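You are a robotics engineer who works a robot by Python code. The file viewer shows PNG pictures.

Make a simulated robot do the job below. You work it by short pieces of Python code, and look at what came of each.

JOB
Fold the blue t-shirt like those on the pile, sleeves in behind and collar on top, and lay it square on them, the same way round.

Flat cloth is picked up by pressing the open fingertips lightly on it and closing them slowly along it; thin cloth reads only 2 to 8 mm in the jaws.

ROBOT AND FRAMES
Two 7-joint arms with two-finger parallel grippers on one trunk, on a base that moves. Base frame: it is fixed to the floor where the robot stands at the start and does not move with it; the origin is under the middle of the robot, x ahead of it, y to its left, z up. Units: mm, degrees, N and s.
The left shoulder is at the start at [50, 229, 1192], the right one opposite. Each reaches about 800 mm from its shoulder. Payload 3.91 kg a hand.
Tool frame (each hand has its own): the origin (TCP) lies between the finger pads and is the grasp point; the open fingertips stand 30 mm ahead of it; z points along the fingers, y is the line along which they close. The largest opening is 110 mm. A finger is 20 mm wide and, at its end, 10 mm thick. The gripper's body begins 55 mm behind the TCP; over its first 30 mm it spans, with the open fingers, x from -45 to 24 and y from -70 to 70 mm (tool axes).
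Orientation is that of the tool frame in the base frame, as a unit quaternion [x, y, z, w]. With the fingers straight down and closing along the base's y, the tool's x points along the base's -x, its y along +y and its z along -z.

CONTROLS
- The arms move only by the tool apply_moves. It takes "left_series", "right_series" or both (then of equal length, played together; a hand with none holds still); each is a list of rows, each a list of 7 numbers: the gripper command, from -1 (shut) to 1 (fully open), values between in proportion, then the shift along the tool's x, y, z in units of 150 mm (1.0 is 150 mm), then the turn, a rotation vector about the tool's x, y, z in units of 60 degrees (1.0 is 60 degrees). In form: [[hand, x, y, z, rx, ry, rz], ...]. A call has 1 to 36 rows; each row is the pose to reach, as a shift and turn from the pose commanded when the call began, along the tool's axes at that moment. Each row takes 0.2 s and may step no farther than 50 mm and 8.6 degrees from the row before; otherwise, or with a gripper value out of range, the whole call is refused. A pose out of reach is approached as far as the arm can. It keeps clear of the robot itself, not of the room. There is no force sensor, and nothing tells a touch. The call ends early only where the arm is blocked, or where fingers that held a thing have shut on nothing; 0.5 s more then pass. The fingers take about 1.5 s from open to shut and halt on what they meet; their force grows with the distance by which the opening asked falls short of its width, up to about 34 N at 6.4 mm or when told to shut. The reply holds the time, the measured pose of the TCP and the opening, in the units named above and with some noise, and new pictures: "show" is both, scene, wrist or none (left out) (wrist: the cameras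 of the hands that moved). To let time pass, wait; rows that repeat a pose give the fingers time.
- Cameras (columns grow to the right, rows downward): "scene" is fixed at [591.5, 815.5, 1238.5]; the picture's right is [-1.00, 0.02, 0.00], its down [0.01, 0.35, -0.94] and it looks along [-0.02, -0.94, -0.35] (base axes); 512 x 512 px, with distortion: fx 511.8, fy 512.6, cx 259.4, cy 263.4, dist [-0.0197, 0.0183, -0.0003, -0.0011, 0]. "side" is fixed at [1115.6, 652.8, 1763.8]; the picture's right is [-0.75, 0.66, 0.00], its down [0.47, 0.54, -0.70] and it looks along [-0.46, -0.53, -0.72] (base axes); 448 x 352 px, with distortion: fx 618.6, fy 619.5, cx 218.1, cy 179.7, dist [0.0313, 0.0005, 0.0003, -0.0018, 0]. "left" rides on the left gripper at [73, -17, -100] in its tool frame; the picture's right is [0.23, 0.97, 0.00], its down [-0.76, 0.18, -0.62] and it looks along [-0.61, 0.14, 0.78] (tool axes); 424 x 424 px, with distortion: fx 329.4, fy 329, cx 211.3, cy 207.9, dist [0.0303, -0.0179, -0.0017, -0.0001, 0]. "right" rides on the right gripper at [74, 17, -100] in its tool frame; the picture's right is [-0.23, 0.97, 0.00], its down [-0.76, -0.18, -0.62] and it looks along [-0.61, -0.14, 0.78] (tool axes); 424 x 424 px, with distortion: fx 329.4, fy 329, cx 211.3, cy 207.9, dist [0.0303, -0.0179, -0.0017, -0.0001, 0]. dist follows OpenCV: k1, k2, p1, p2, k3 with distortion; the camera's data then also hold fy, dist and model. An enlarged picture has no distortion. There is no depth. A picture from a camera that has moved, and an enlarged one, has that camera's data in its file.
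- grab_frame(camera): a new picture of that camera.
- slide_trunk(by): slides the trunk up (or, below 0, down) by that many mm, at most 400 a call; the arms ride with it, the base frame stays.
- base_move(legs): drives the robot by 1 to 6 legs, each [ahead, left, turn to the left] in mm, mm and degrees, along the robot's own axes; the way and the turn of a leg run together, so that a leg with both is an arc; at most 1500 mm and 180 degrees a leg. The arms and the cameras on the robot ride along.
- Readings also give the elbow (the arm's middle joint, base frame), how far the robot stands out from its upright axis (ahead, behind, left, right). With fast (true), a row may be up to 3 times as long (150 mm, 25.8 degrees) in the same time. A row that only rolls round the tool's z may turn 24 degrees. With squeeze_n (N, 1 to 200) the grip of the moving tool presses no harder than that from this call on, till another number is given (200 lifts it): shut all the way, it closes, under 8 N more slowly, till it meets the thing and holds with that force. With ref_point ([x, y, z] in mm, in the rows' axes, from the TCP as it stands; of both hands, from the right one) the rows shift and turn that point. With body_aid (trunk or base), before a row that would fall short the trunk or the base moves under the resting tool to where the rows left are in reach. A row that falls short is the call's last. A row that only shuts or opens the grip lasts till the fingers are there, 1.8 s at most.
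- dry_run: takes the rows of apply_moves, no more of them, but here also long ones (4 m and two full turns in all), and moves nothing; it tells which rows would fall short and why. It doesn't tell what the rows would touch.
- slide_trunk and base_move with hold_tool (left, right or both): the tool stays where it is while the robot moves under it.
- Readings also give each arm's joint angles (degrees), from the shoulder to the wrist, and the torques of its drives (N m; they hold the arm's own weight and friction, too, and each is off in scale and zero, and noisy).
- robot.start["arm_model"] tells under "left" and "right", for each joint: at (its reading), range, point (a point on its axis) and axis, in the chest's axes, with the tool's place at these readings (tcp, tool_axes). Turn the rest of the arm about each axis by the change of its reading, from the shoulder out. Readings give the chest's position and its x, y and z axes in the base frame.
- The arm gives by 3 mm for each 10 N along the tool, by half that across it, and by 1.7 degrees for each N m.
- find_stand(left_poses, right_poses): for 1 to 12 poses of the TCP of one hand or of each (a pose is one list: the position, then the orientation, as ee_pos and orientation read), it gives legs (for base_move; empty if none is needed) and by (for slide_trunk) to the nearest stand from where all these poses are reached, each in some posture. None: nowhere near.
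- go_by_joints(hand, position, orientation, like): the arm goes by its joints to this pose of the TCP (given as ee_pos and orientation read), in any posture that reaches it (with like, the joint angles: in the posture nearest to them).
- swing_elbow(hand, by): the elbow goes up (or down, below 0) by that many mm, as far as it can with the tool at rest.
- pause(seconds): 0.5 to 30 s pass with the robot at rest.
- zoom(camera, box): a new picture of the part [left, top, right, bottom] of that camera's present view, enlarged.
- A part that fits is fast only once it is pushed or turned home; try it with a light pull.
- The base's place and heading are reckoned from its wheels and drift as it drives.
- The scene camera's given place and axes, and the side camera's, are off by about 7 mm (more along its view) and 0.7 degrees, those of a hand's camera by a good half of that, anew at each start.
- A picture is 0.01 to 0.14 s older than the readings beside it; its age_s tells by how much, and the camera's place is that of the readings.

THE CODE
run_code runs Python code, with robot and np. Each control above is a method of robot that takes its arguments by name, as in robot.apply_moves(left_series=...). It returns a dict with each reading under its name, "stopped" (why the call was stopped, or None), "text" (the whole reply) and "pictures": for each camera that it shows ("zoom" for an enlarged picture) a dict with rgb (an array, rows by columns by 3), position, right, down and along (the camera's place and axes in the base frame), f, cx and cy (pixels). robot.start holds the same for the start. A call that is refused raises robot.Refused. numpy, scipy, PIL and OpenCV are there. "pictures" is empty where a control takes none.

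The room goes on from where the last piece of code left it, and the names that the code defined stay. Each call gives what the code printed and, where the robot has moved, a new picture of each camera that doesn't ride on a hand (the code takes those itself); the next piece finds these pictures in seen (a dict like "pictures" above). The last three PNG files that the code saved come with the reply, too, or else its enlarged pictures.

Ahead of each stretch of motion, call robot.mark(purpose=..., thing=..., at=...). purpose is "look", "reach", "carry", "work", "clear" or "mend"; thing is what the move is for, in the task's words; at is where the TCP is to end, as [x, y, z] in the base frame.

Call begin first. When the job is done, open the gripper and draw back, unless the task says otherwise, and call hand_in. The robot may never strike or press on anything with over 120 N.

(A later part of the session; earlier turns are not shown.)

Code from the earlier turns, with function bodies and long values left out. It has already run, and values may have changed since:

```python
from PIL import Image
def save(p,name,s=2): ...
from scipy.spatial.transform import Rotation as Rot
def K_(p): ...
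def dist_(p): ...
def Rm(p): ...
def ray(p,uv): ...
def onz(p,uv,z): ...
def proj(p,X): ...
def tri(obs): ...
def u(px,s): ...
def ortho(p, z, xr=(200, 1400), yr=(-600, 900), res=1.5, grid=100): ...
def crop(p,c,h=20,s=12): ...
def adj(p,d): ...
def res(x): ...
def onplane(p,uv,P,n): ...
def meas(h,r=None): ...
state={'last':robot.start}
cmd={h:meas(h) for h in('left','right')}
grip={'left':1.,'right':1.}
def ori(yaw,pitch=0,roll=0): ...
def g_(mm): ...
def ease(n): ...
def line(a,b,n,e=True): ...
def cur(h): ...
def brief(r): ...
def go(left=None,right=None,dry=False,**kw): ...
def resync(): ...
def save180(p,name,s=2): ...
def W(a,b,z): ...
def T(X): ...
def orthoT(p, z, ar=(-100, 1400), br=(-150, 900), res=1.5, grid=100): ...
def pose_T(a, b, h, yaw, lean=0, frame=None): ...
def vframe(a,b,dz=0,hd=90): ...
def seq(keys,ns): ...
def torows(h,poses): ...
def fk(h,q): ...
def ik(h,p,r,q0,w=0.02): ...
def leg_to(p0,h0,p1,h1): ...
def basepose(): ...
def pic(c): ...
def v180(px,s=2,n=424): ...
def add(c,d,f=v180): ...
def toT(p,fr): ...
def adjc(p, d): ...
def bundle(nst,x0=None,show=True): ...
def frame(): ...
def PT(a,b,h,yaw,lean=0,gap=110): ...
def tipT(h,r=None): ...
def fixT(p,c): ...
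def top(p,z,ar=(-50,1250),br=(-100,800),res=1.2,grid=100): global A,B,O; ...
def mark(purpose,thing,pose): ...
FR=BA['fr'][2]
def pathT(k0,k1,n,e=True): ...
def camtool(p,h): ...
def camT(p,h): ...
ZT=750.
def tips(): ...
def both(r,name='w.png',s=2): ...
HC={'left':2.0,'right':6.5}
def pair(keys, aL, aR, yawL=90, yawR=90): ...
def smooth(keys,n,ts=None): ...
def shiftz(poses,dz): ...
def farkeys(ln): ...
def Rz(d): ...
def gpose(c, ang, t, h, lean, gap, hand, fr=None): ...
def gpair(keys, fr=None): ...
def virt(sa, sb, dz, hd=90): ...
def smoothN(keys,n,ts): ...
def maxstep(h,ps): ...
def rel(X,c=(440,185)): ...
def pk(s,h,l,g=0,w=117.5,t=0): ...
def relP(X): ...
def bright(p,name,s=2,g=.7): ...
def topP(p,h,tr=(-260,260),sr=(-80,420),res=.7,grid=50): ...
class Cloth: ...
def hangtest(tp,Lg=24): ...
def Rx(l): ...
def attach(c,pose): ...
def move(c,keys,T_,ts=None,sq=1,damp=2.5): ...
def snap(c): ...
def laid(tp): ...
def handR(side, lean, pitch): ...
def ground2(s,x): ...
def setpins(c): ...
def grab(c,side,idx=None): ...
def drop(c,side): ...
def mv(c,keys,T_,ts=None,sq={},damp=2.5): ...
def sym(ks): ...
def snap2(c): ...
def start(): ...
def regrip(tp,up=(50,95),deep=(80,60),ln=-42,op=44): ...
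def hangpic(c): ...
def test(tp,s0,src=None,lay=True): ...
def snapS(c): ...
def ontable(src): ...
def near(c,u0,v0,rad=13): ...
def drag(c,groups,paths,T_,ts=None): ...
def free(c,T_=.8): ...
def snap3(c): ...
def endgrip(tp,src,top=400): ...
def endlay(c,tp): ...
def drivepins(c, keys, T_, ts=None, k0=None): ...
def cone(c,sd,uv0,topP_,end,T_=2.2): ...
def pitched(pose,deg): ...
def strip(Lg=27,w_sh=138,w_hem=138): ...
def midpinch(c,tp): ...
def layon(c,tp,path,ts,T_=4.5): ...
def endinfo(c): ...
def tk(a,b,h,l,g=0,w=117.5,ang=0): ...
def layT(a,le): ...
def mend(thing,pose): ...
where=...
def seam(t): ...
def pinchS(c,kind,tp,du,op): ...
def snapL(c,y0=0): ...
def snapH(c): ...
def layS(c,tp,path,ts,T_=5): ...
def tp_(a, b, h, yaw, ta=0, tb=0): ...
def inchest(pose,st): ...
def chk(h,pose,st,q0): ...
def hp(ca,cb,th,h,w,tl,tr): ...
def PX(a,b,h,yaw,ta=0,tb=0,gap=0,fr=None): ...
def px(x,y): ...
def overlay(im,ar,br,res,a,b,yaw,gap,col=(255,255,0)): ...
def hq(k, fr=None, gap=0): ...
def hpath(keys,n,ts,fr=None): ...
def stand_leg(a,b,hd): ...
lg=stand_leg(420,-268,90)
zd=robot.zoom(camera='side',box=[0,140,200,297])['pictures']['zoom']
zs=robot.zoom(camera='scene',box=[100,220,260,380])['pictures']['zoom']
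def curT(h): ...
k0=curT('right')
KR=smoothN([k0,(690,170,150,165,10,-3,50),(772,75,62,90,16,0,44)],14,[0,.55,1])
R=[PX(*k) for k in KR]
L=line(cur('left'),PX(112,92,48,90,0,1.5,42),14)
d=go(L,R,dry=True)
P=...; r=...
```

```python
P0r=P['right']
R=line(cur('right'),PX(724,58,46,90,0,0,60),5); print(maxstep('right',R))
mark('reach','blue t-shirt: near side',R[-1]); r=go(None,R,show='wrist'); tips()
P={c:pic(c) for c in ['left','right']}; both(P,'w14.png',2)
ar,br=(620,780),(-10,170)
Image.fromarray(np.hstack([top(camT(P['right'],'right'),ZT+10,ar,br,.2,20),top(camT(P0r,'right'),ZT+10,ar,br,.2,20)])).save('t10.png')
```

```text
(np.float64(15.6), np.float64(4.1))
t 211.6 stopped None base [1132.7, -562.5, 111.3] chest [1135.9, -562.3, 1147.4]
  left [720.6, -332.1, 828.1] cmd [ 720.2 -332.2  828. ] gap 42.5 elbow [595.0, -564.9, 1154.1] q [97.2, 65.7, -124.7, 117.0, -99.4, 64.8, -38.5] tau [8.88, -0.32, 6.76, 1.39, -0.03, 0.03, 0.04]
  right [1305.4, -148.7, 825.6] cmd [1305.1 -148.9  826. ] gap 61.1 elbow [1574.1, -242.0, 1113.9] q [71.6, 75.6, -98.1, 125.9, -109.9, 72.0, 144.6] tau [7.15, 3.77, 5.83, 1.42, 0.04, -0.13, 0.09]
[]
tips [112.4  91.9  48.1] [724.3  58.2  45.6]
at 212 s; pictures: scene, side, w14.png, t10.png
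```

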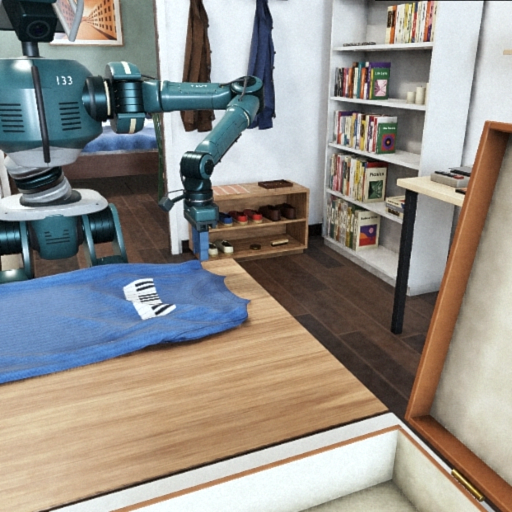

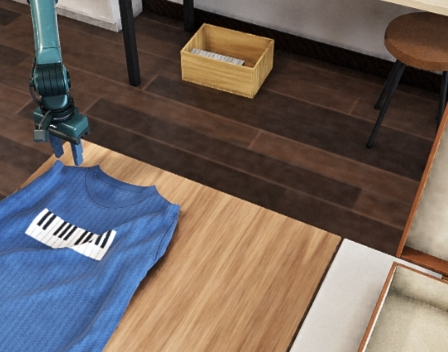

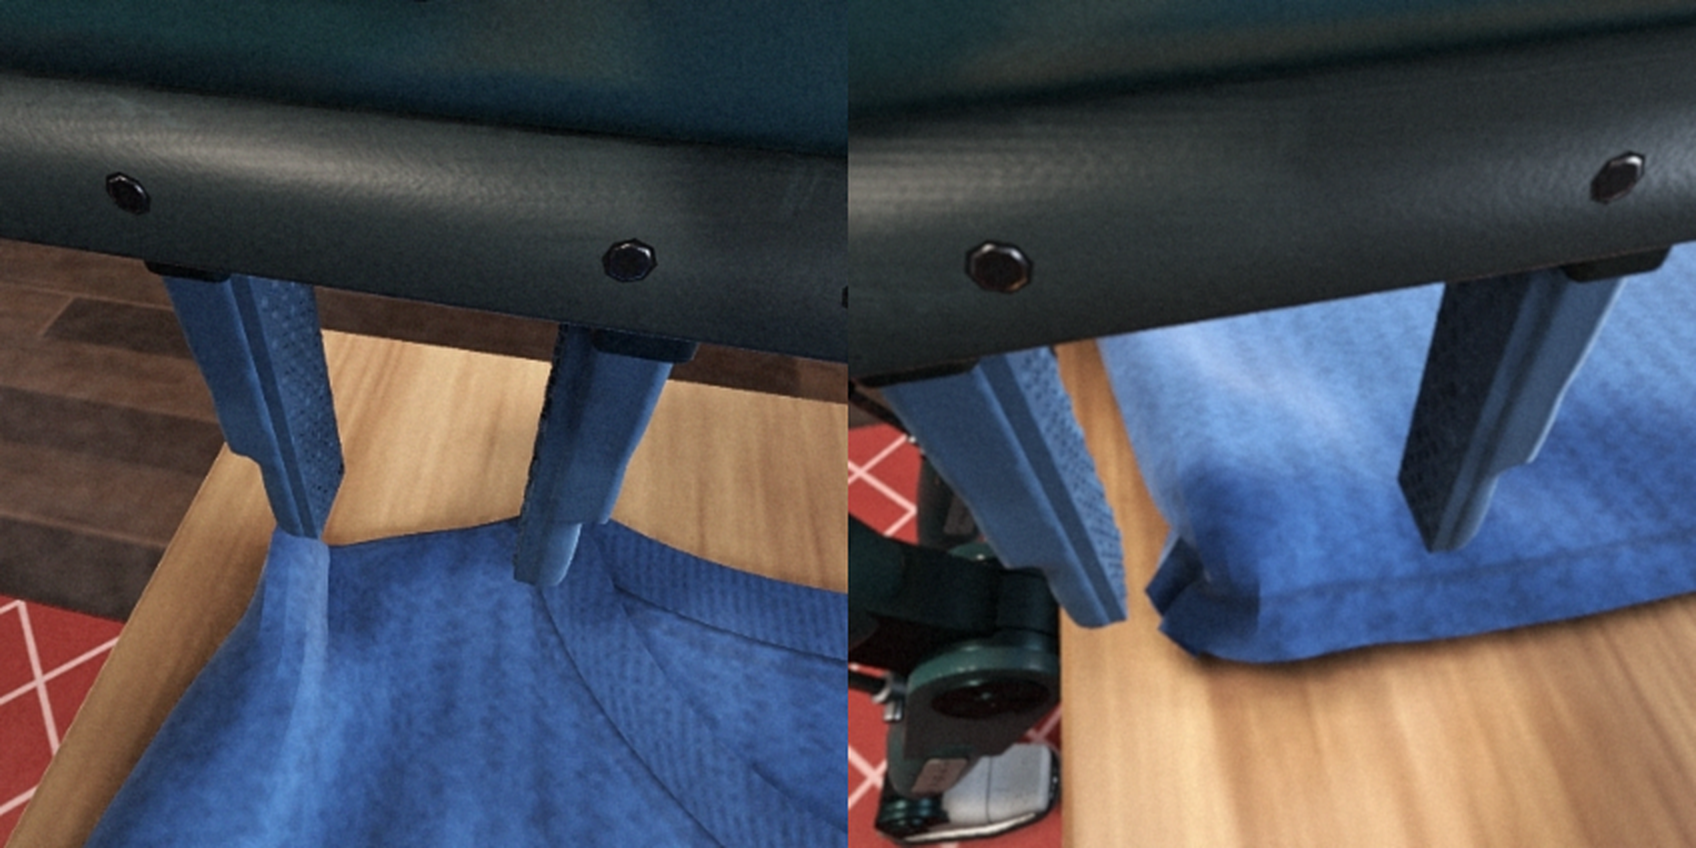

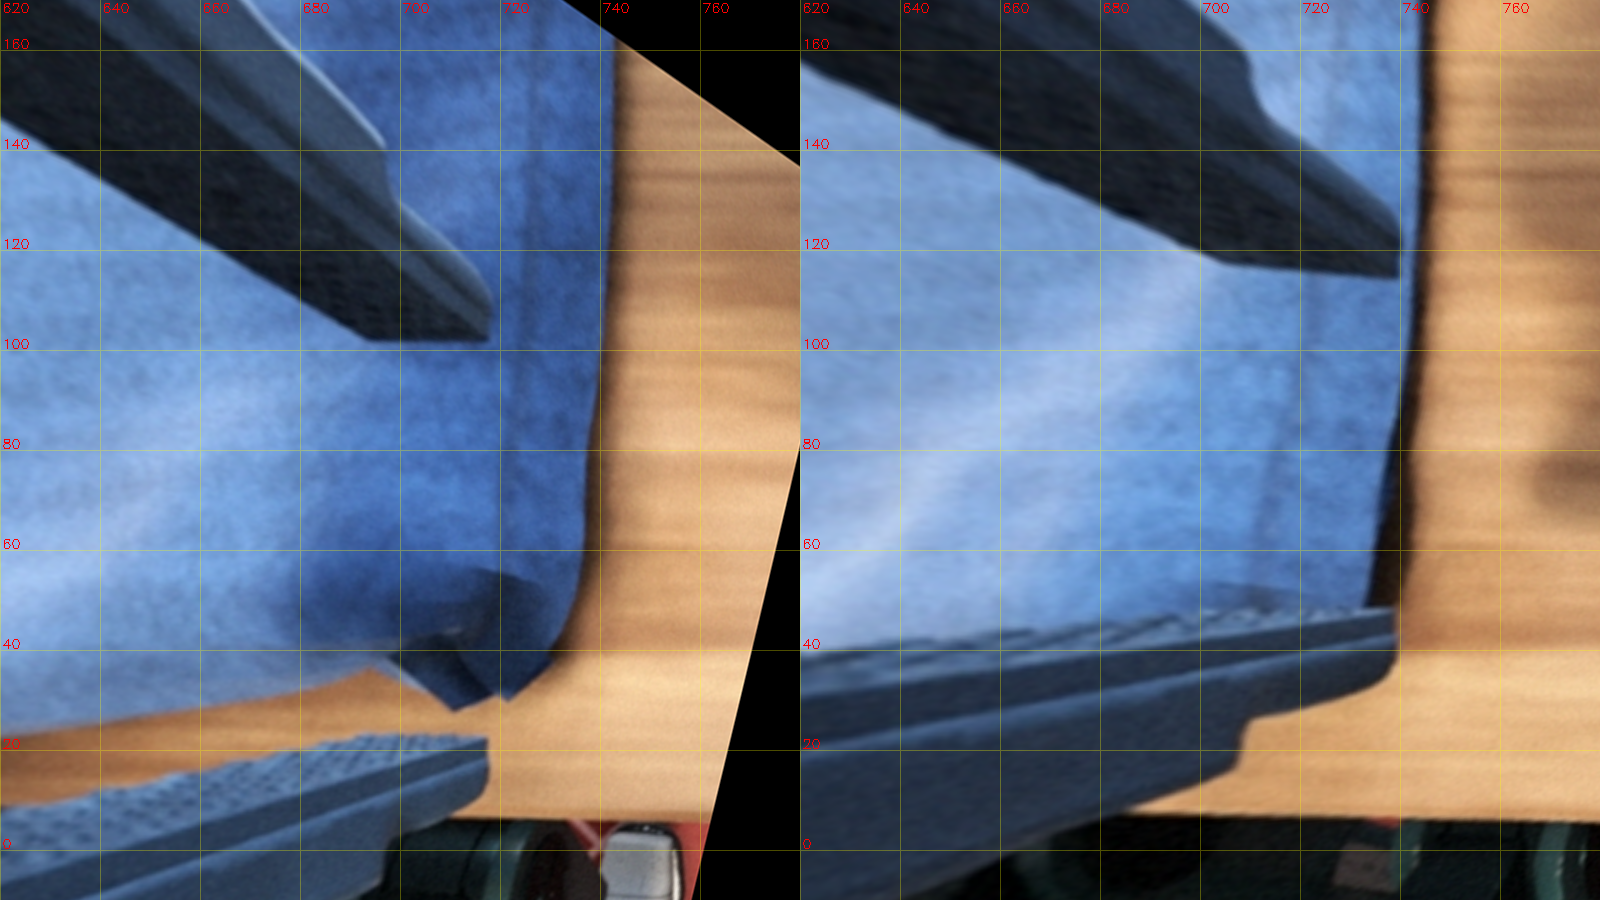

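```python
hl,hr=HC['left']-0.6,HC['right']+0.8
KL=smoothN([curT('left'),(112,90,29,90,0,1.5,42),(112,76,11,90,0,1.5,42),(112,70.5,hl,90,0,1.5,42)],9,[0,.28,.68,1])
KR=smoothN([curT('right'),(708,52,32,90,0,0,54),(704,50,18,90,0,0,52),(704,50,hr,90,0,0,52)],9,[0,.35,.68,1])
L=[PX(*k) for k in KL];R=[PX(*k) for k in KR]; d=go(L,R,dry=True)
if 'every row is in reach' in d['text']:
    mark('reach','blue t-shirt: near side',L[-1]); r=go(L,R,show='wrist'); tips(); both(r,'w15.png',2); print(hl,hr)
```

```text
every row is in reach
t 213.7 stopped None base [1132.7, -562.4, 111.3] chest [1136.0, -562.1, 1146.4]
  left [728.2, -351.0, 784.6] cmd [ 727.8 -352.4  781.4] gap 42.2 elbow [594.9, -567.9, 1128.7] q [87.3, 66.3, -122.1, 116.9, -106.8, 61.1, -35.7] tau [5.79, 1.56, 3.76, 1.56, 0.13, 0.24, 0.0]
  right [1289.2, -163.7, 786.9] cmd [1289.2 -163.4  787.3] gap 51.5 elbow [1558.0, -226.9, 1095.0] q [66.5, 70.7, -100.2, 124.3, -116.2, 68.5, 150.0] tau [7.15, 3.72, 5.19, 2.12, -0.09, -0.05, 0.13]
[]
tips [112.9  71.6   4.6] [703.9  49.8   6.9]
1.4 7.3
at 214 s; pictures: scene, side, w15.png
```

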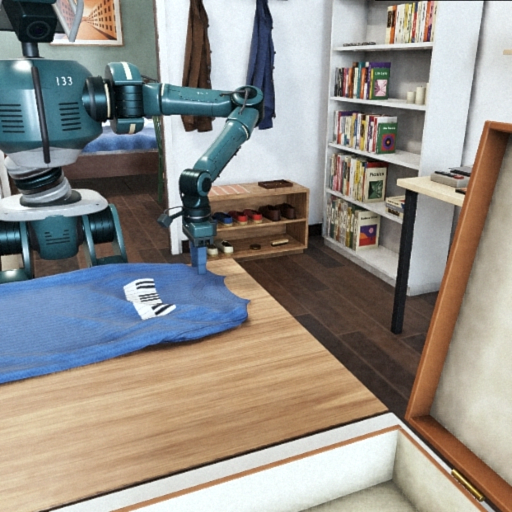

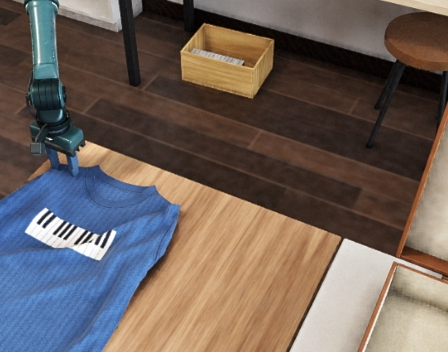

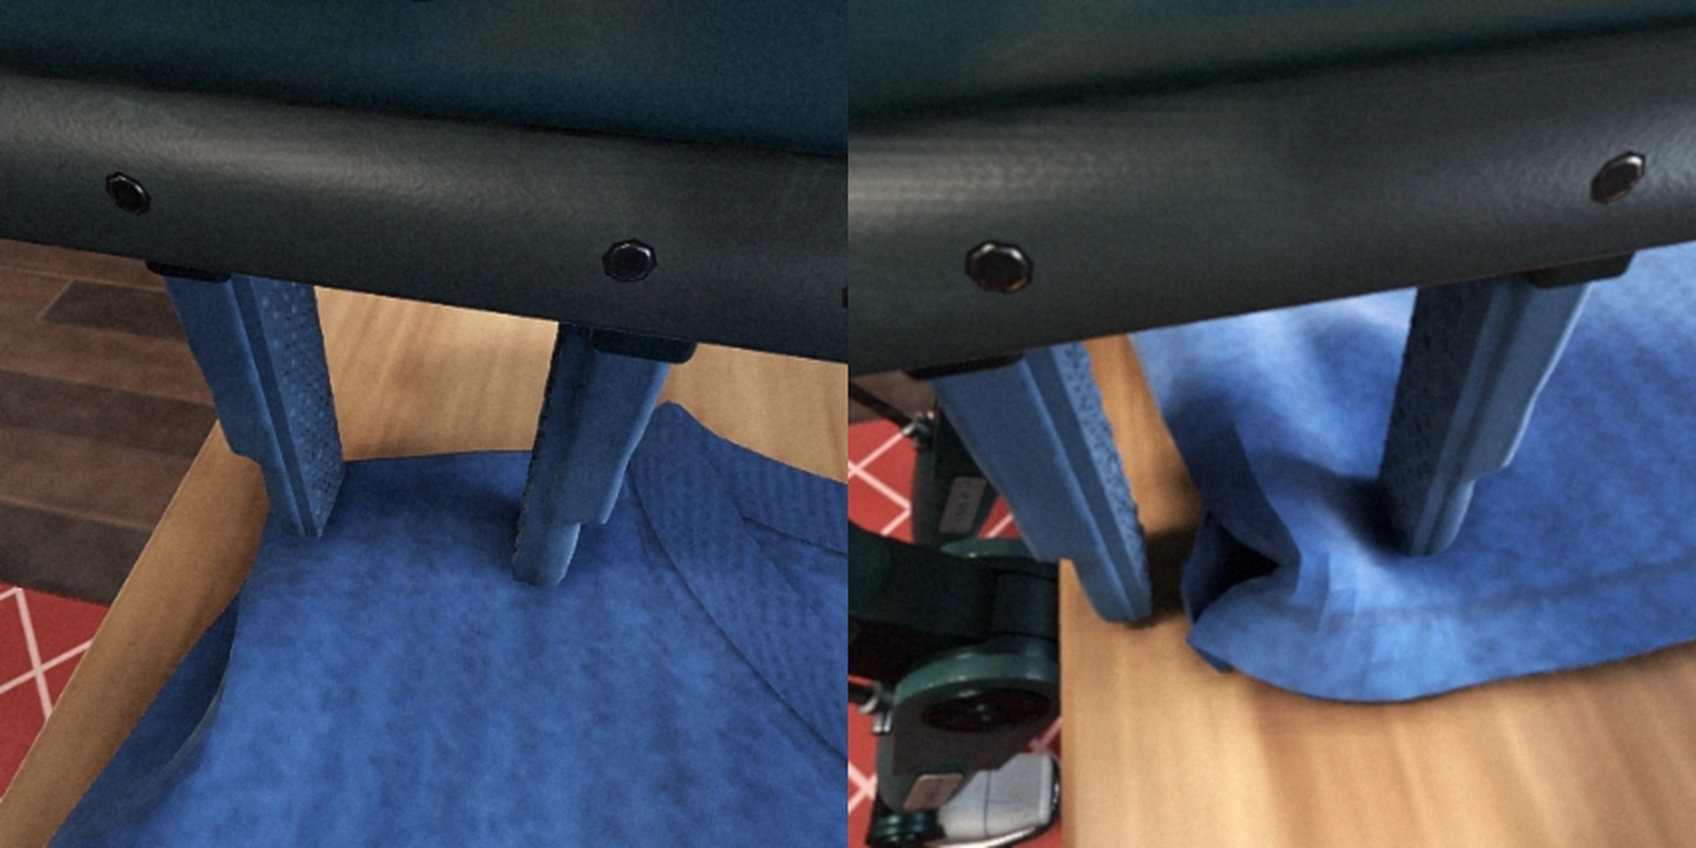

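```python
hl,hr=1.3,5.2
gl=[42,36,29,22,15,8,0,0]; sl=[0,2.6,5.6,8.6,11.6,14.5,16,16]; tl=[3.8,4,4.4,4.8,5.2,5.6,6,6]
gr=[52,45,37,29,21,13,0,0]; sr=[0,3.2,7,10.7,14.4,18,21,21]
L=[PX(112,70.5-s,hl,90,0,t,g) for g,s,t in zip(gl,sl,tl)]; R=[PX(704,50+s,hr,90,0,0,g) for g,s in zip(gr,sr)]
mark('work','blue t-shirt: pinch the near fold line',L[-1]); r=go(L,R,show='wrist'); tips(); both(r,'w16.png',2)
```

```text
t 215.8 stopped None base [1132.7, -562.5, 111.3] chest [1136.0, -562.4, 1146.3]
  left [732.6, -363.3, 783.9] cmd [ 732.6 -365.1  781.1] gap 5.3 elbow [596.1, -566.9, 1127.7] q [87.0, 66.0, -121.9, 116.3, -102.6, 63.5, -37.8] tau [5.51, 2.05, 3.75, 1.91, 0.06, 0.38, 0.1]
  right [1281.5, -143.6, 785.8] cmd [1281.8 -143.7  785.2] gap 5.2 elbow [1548.9, -218.0, 1091.0] q [67.1, 68.2, -98.9, 120.0, -113.5, 68.8, 147.4] tau [7.83, 3.96, 5.41, 1.21, -0.09, -0.25, 0.12]
[]
tips [112.7  56.2   4.1] [703.7  71.2   5.8]
at 216 s; pictures: scene, side, w16.png
```

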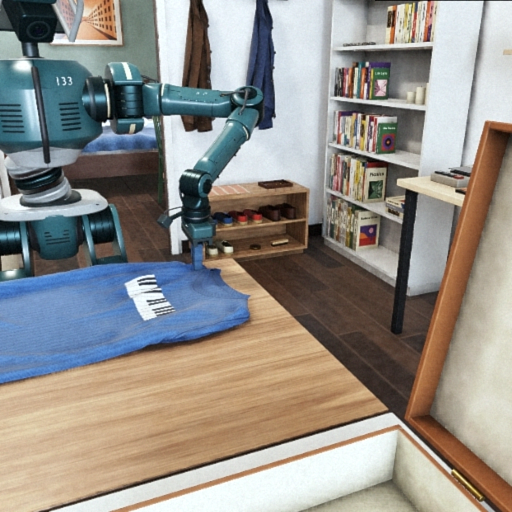

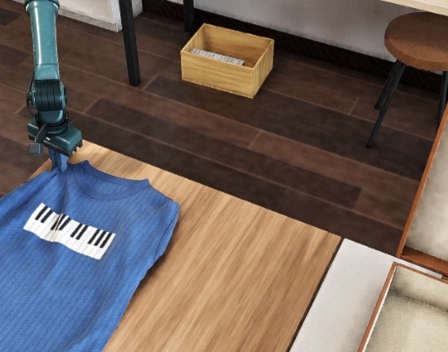

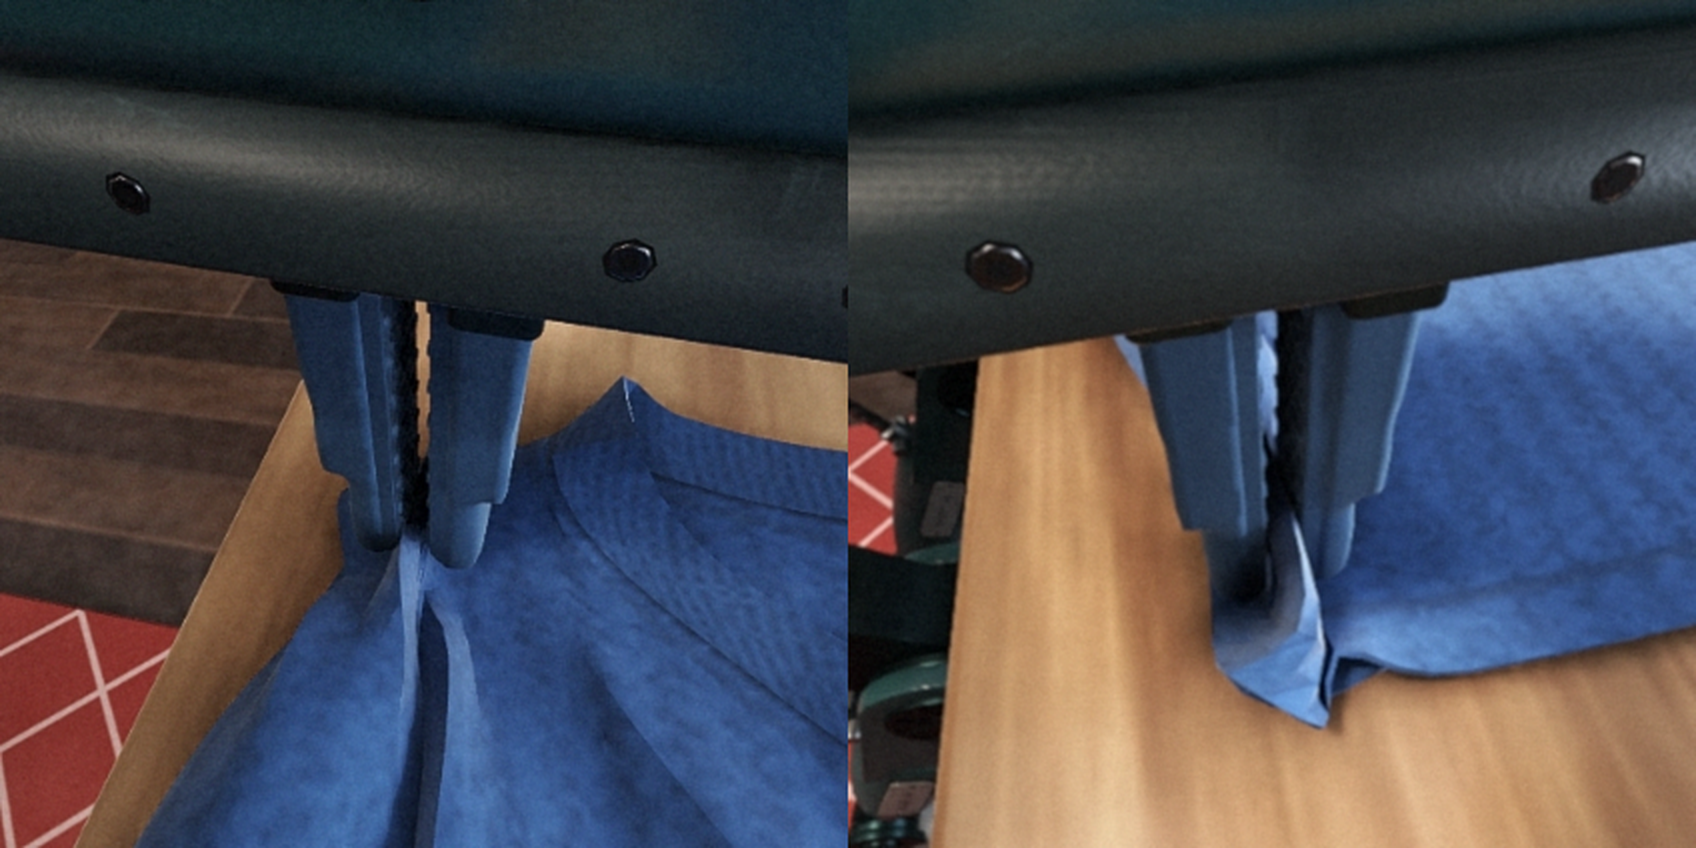

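```python
ts=[0,.17,.48,.77,1]
KL=smoothN([(112,54.5,1.3,90,0,6,0),(111,74,47,90,0,3,0),(109.5,150,138,90,0,0,0),(109,228,203,90,0,0,0),(109,290,236,90,0,0,0)],17,ts)
KR=smoothN([(704,71,5.2,90,0,0,0),(705,86,50,90,0,0,0),(708,157,140,90,0,0,0),(710,232,205,90,0,0,0),(711,292,238,90,0,0,0)],17,ts)
L=[PX(*k) for k in KL];R=[PX(*k) for k in KR]; print(maxstep('left',L),maxstep('right',R)); d=go(L,R,dry=True)
if 'every row is in reach' in d['text']:
    mark('work','blue t-shirt: fold the near side behind',L[-1]); r=go(L,R,show='wrist'); tips(); both(r,'w17.png',2)
    z=robot.zoom(camera='scene',box=[0,140,280,420])['pictures']['zoom']; Image.fromarray(z['rgb']).resize((1100,1100),Image.LANCZOS).save('z9.png')
```

```text
(np.float64(29.7), np.float64(0.9)) (np.float64(29.1), np.float64(0.0))
every row is in reach
t 219.9 stopped None base [1132.7, -562.5, 111.3] chest [1135.8, -562.4, 1148.7]
  left [648.2, -149.0, 1015.4] cmd [ 647.8 -148.8 1016. ] gap 5.2 elbow [636.9, -449.2, 1203.9] q [104.4, 42.4, -104.1, 70.9, -78.7, 89.6, -63.5] tau [14.65, -0.25, 6.94, -0.37, -0.28, -0.09, 0.09]
  right [1210.2, 65.4, 1017.9] cmd [1210.4   65.5 1018. ] gap 5.2 elbow [1428.0, -138.0, 1167.0] q [93.9, 42.9, -85.3, 72.4, -89.6, 97.9, 120.1] tau [15.63, 1.43, 6.72, 0.26, -0.27, -0.12, 0.21]
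[]
tips [109.2 289.7 235.4] [710.9 292.  237.9]
at 221 s; pictures: scene, side, w17.png, z9.png
```

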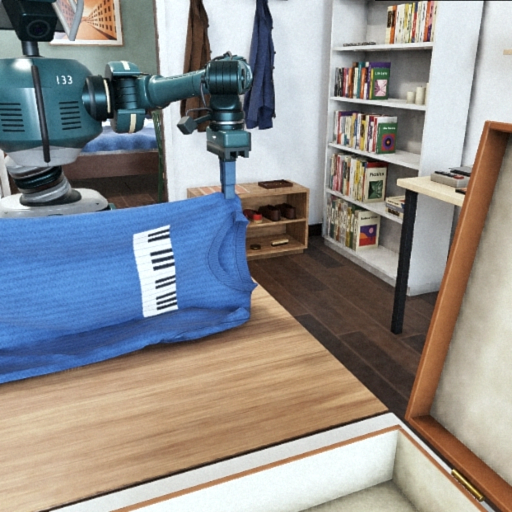

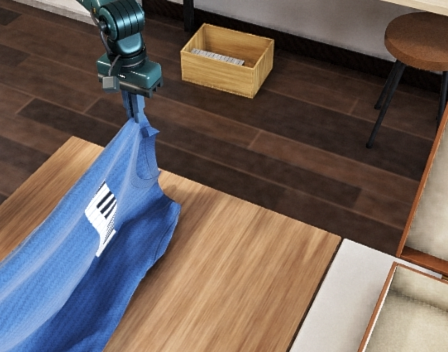

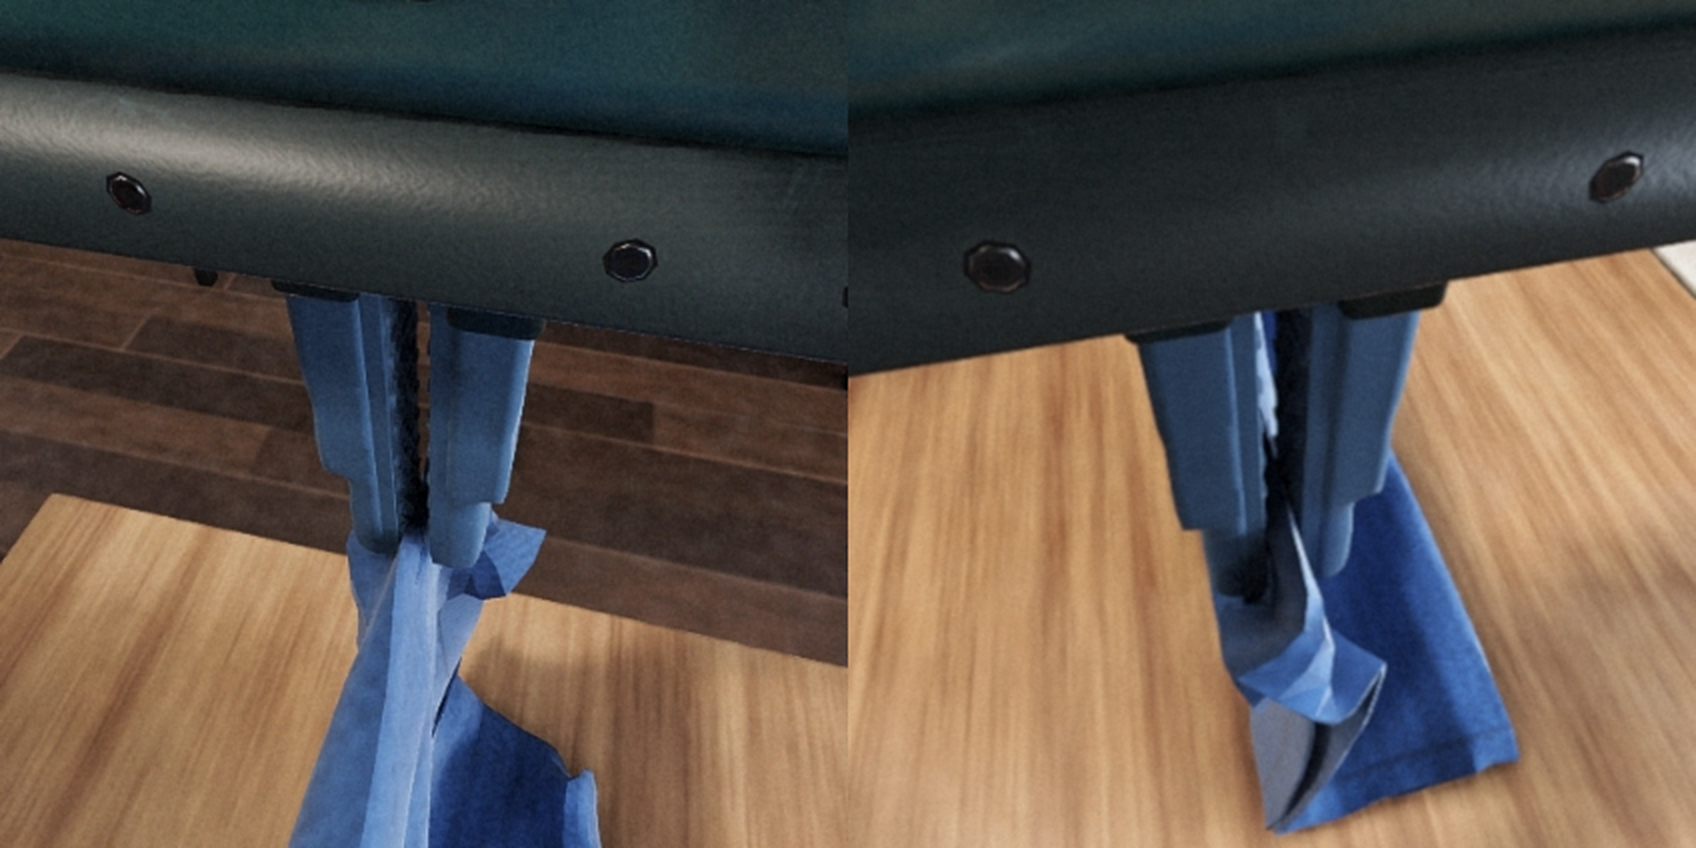

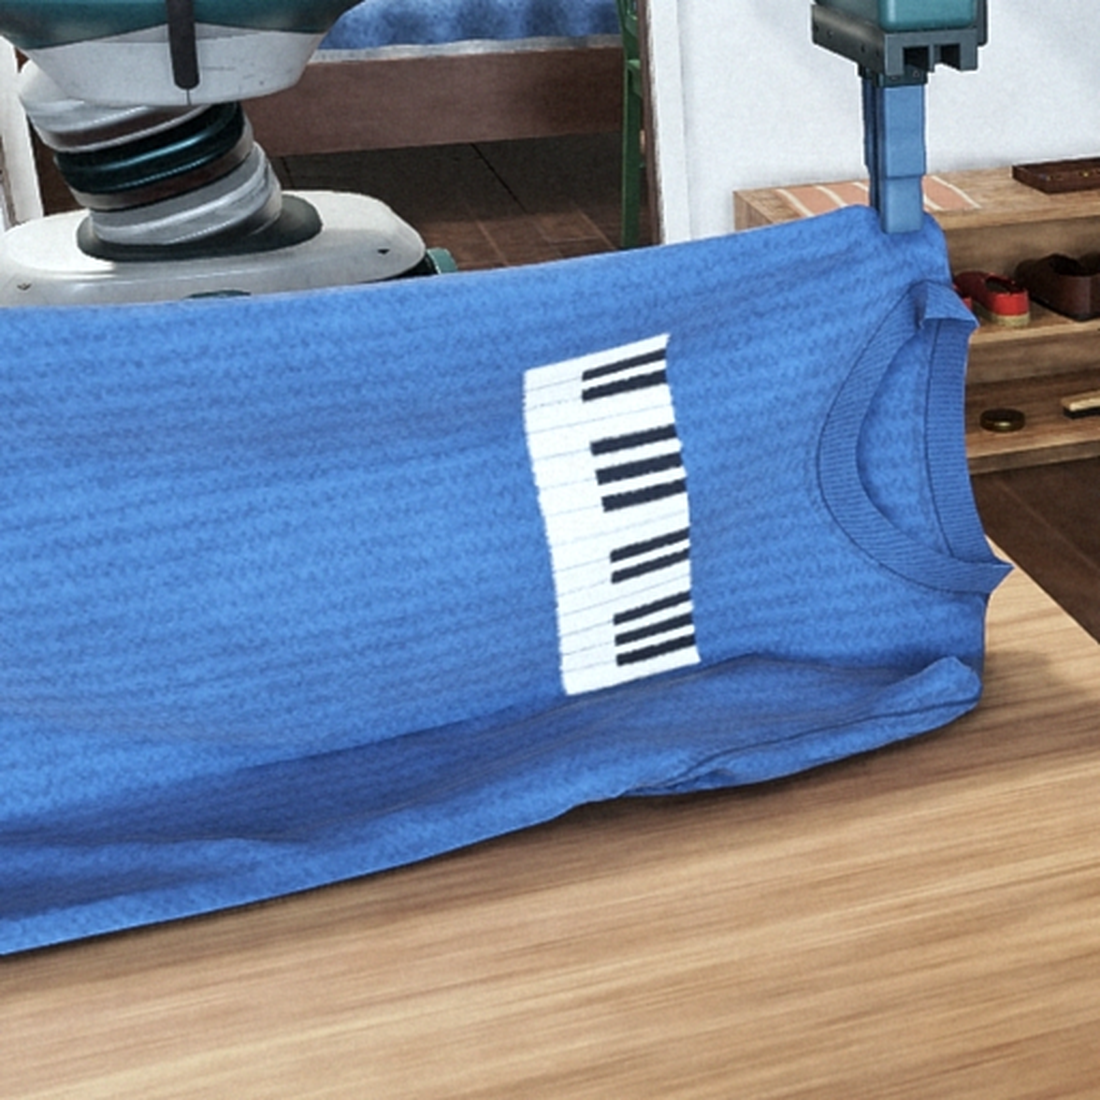

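```python
ts=[0,.13,.46,.78,.9,1]
def nk(a0,a1,b0,b1,dh): return [(a0,b0,234+dh,90,0,0,0),(a0+(a1-a0)*.5,b0-30,212+dh,90,0,0,0),(a1,b1+122,122+dh,90,0,-7,0),(a1,b1+44,44+dh,90,0,-19,0),(a1,b1+22,25+dh,90,0,-24,0),(a1,b1,12+dh,90,0,-27,0)]
KL=smoothN(nk(109,107.5,290,46,2),21,ts); KR=smoothN(nk(711,712.5,292,56,4.5),21,ts)
L=[PX(*k) for k in KL];R=[PX(*k) for k in KR]; print(maxstep('left',L),maxstep('right',R)); d=go(L,R,dry=True)
if 'every row is in reach' in d['text']:
    mark('work','blue t-shirt: fold the near side behind',L[-1]); r=go(L,R,show='wrist'); tips(); both(r,'w18.png',2)
    Ps={c:pic(c) for c in ['scene','side']}
    Image.fromarray(np.hstack([top(fixT(Ps[c],c),ZT+8,ar=(0,620),br=(-60,520),res=.7,grid=50) for c in ('scene','side')])).save('t11.png')
```

```text
(np.float64(25.2), np.float64(2.4)) (np.float64(24.1), np.float64(2.4))
every row is in reach
t 225.9 stopped None base [1132.7, -562.5, 111.3] chest [1135.6, -562.0, 1146.7]
  left [738.2, -390.6, 790.8] cmd [ 737.3 -390.4  790.7] gap 4.9 elbow [601.2, -662.9, 1121.1] q [74.4, 83.0, -123.8, 136.4, -162.2, 52.2, -7.5] tau [4.14, 3.16, 4.79, 3.26, -0.32, 0.01, 0.05]
  right [1300.0, -167.6, 793.1] cmd [1299.9 -167.5  793.2] gap 5.1 elbow [1594.0, -273.1, 1104.1] q [55.2, 80.9, -102.6, 137.0, -160.7, 57.2, 171.8] tau [5.46, 5.34, 4.59, 2.98, -0.38, -0.02, 0.12]
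[]
tips [108.4  45.3  14. ] [712.6  55.7  16.3]
at 226 s; pictures: scene, side, w18.png, t11.png
```

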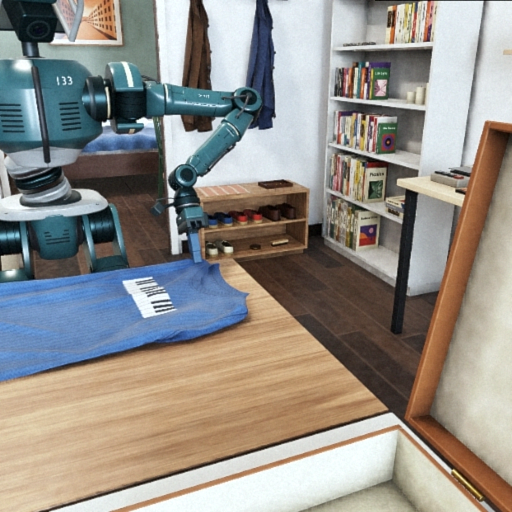

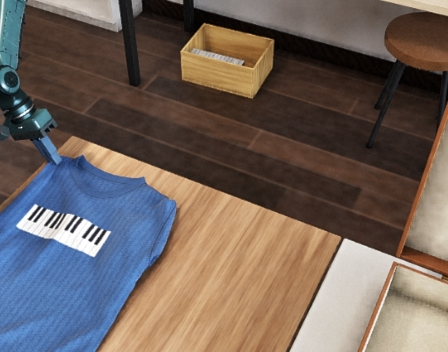

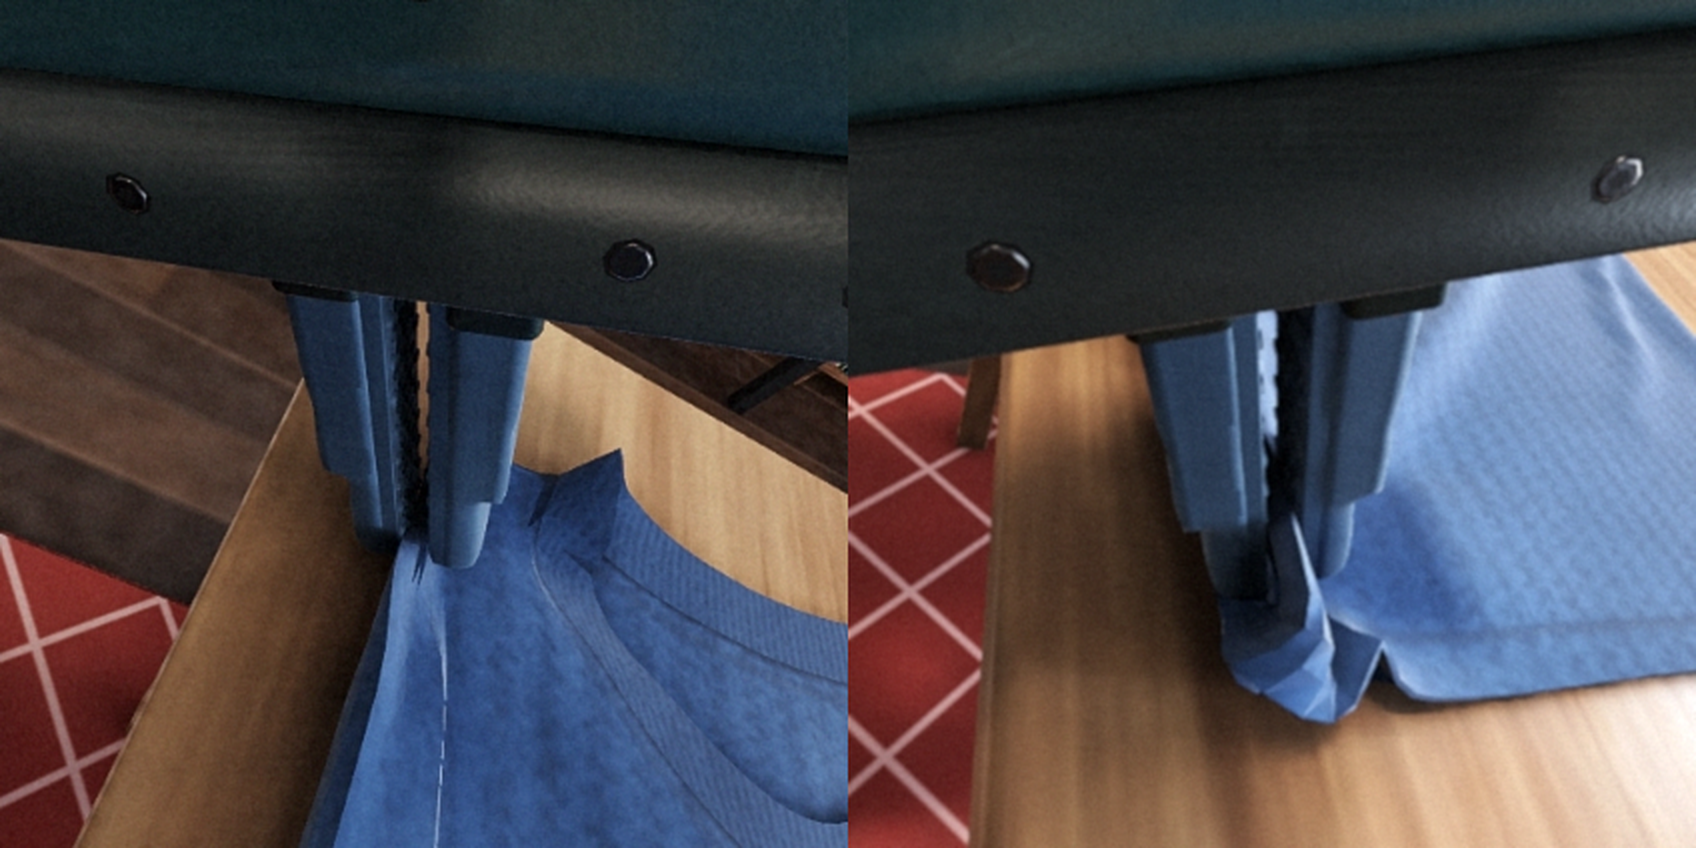

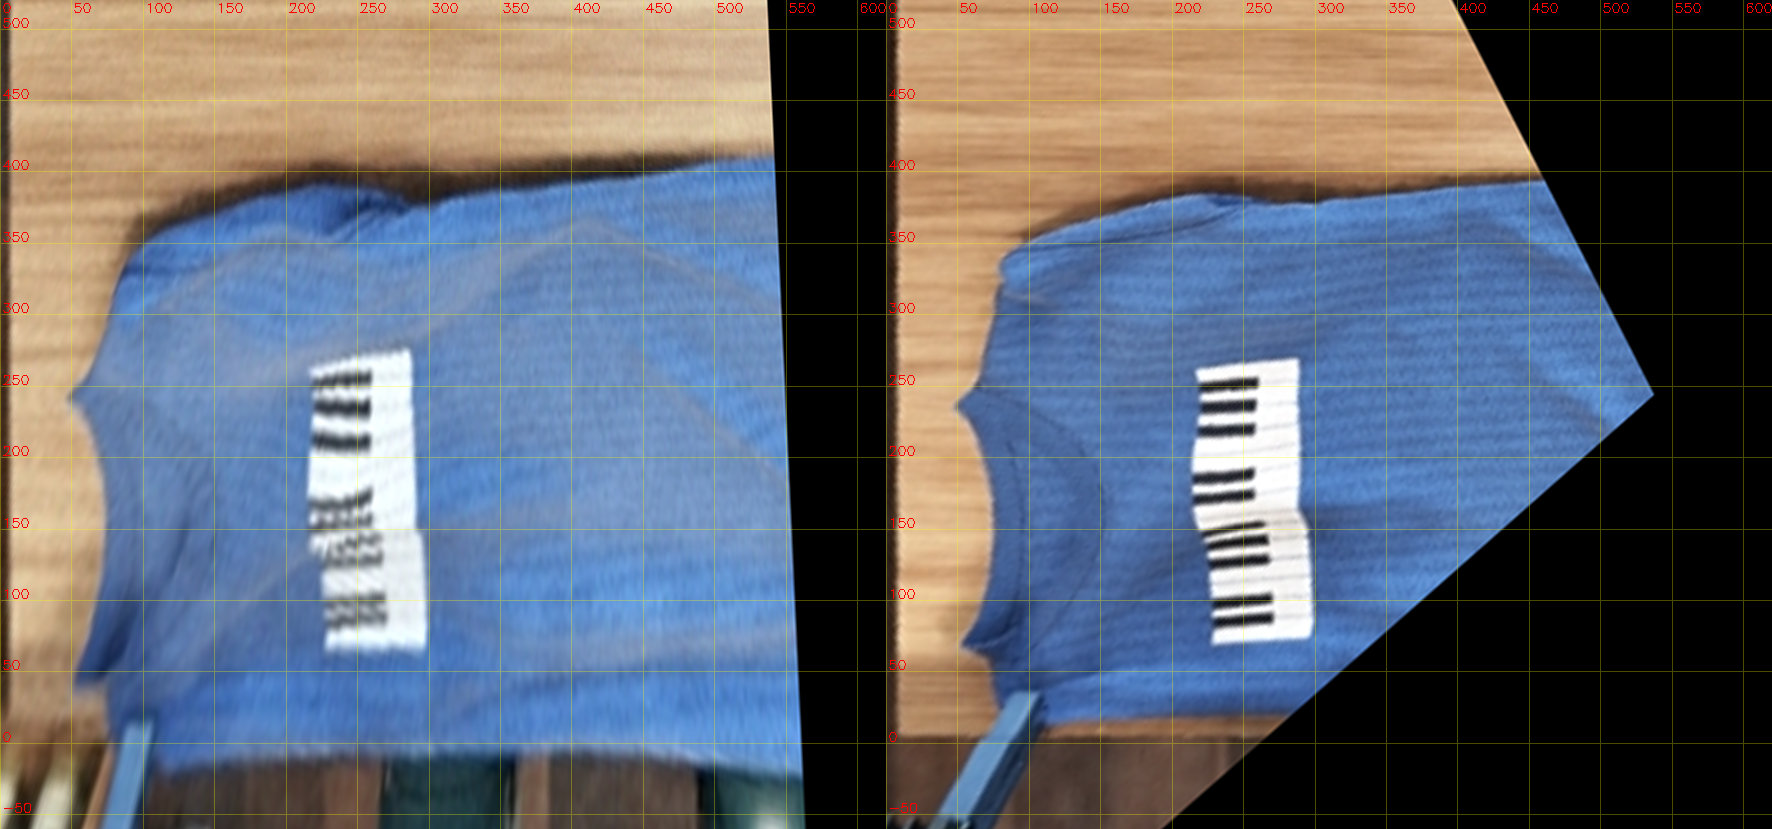

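```python
L=[PX(107.5,46,14.5,90,0,-27,16),PX(107.5,45,15.5,90,0,-27,28),PX(107.5,43,18,90,0,-27,30)]
R=[PX(712.5,56,17,90,0,-27,16),PX(712.5,54,18,90,0,-27,28),PX(712.5,51,21,90,0,-27,32)]
ts=[0,.2,.55,1]
KL=smoothN([(107.5,43,18,90,0,-27,30),(107,42,62,90,0,-19,34),(105,150,125,90,0,-7,42),(100,298,145,90,0,0,46)],14,ts)
KR=smoothN([(712.5,51,21,90,0,-27,32),(713,50,66,90,0,-19,36),(722,155,128,90,0,-7,52),(735,300,148,90,0,0,60)],14,ts)
L+=[PX(*k) for k in KL];R+=[PX(*k) for k in KR]; print(maxstep('left',L),maxstep('right',R)); d=go(L,R,dry=True)
if 'every row is in reach' in d['text']:
    mark('reach','blue t-shirt: far side',L[-1]); r=go(L,R,show='wrist'); tips(); P1={c:pic(c) for c in ['left','right']}; both(P1,'w19.png',2)
    Ps={c:pic(c) for c in ['scene','side']}
    Image.fromarray(np.hstack([top(camT(P1['left'],'left'),ZT+12,(0,260),(100,460),.4,20),top(camT(P1['right'],'right'),ZT+8,(480,820),(100,460),.4,20)])).save('t12.png')
    z=robot.zoom(camera='scene',box=[0,190,260,450])['pictures']['zoom']; Image.fromarray(z['rgb']).resize((1100,1100),Image.LANCZOS).save('z10.png')
```

```text
(np.float64(41.6), np.float64(3.3)) (np.float64(40.7), np.float64(3.3))
every row is in reach
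t 230.1 stopped None base [1132.7, -562.5, 111.3] chest [1135.7, -562.2, 1146.3]
  left [636.4, -144.6, 924.9] cmd [ 636.6 -144.5  925. ] gap 46.8 elbow [635.0, -442.9, 1153.1] q [92.5, 42.4, -100.7, 68.0, -84.7, 82.3, -65.5] tau [14.5, -0.07, 6.8, 0.13, -0.15, -0.07, 0.09]
  right [1229.9, 81.2, 928.1] cmd [1230.    81.5  928. ] gap 60.5 elbow [1433.2, -140.2, 1125.8] q [84.6, 44.0, -86.1, 69.3, -93.6, 88.7, 115.6] tau [15.18, 1.57, 6.31, 0.29, -0.19, -0.14, 0.08]
[]
tips [ 99.9 297.9 144.9] [734.7 299.8 148.1]
at 230 s; pictures: scene, side, w19.png, t12.png, z10.png
```

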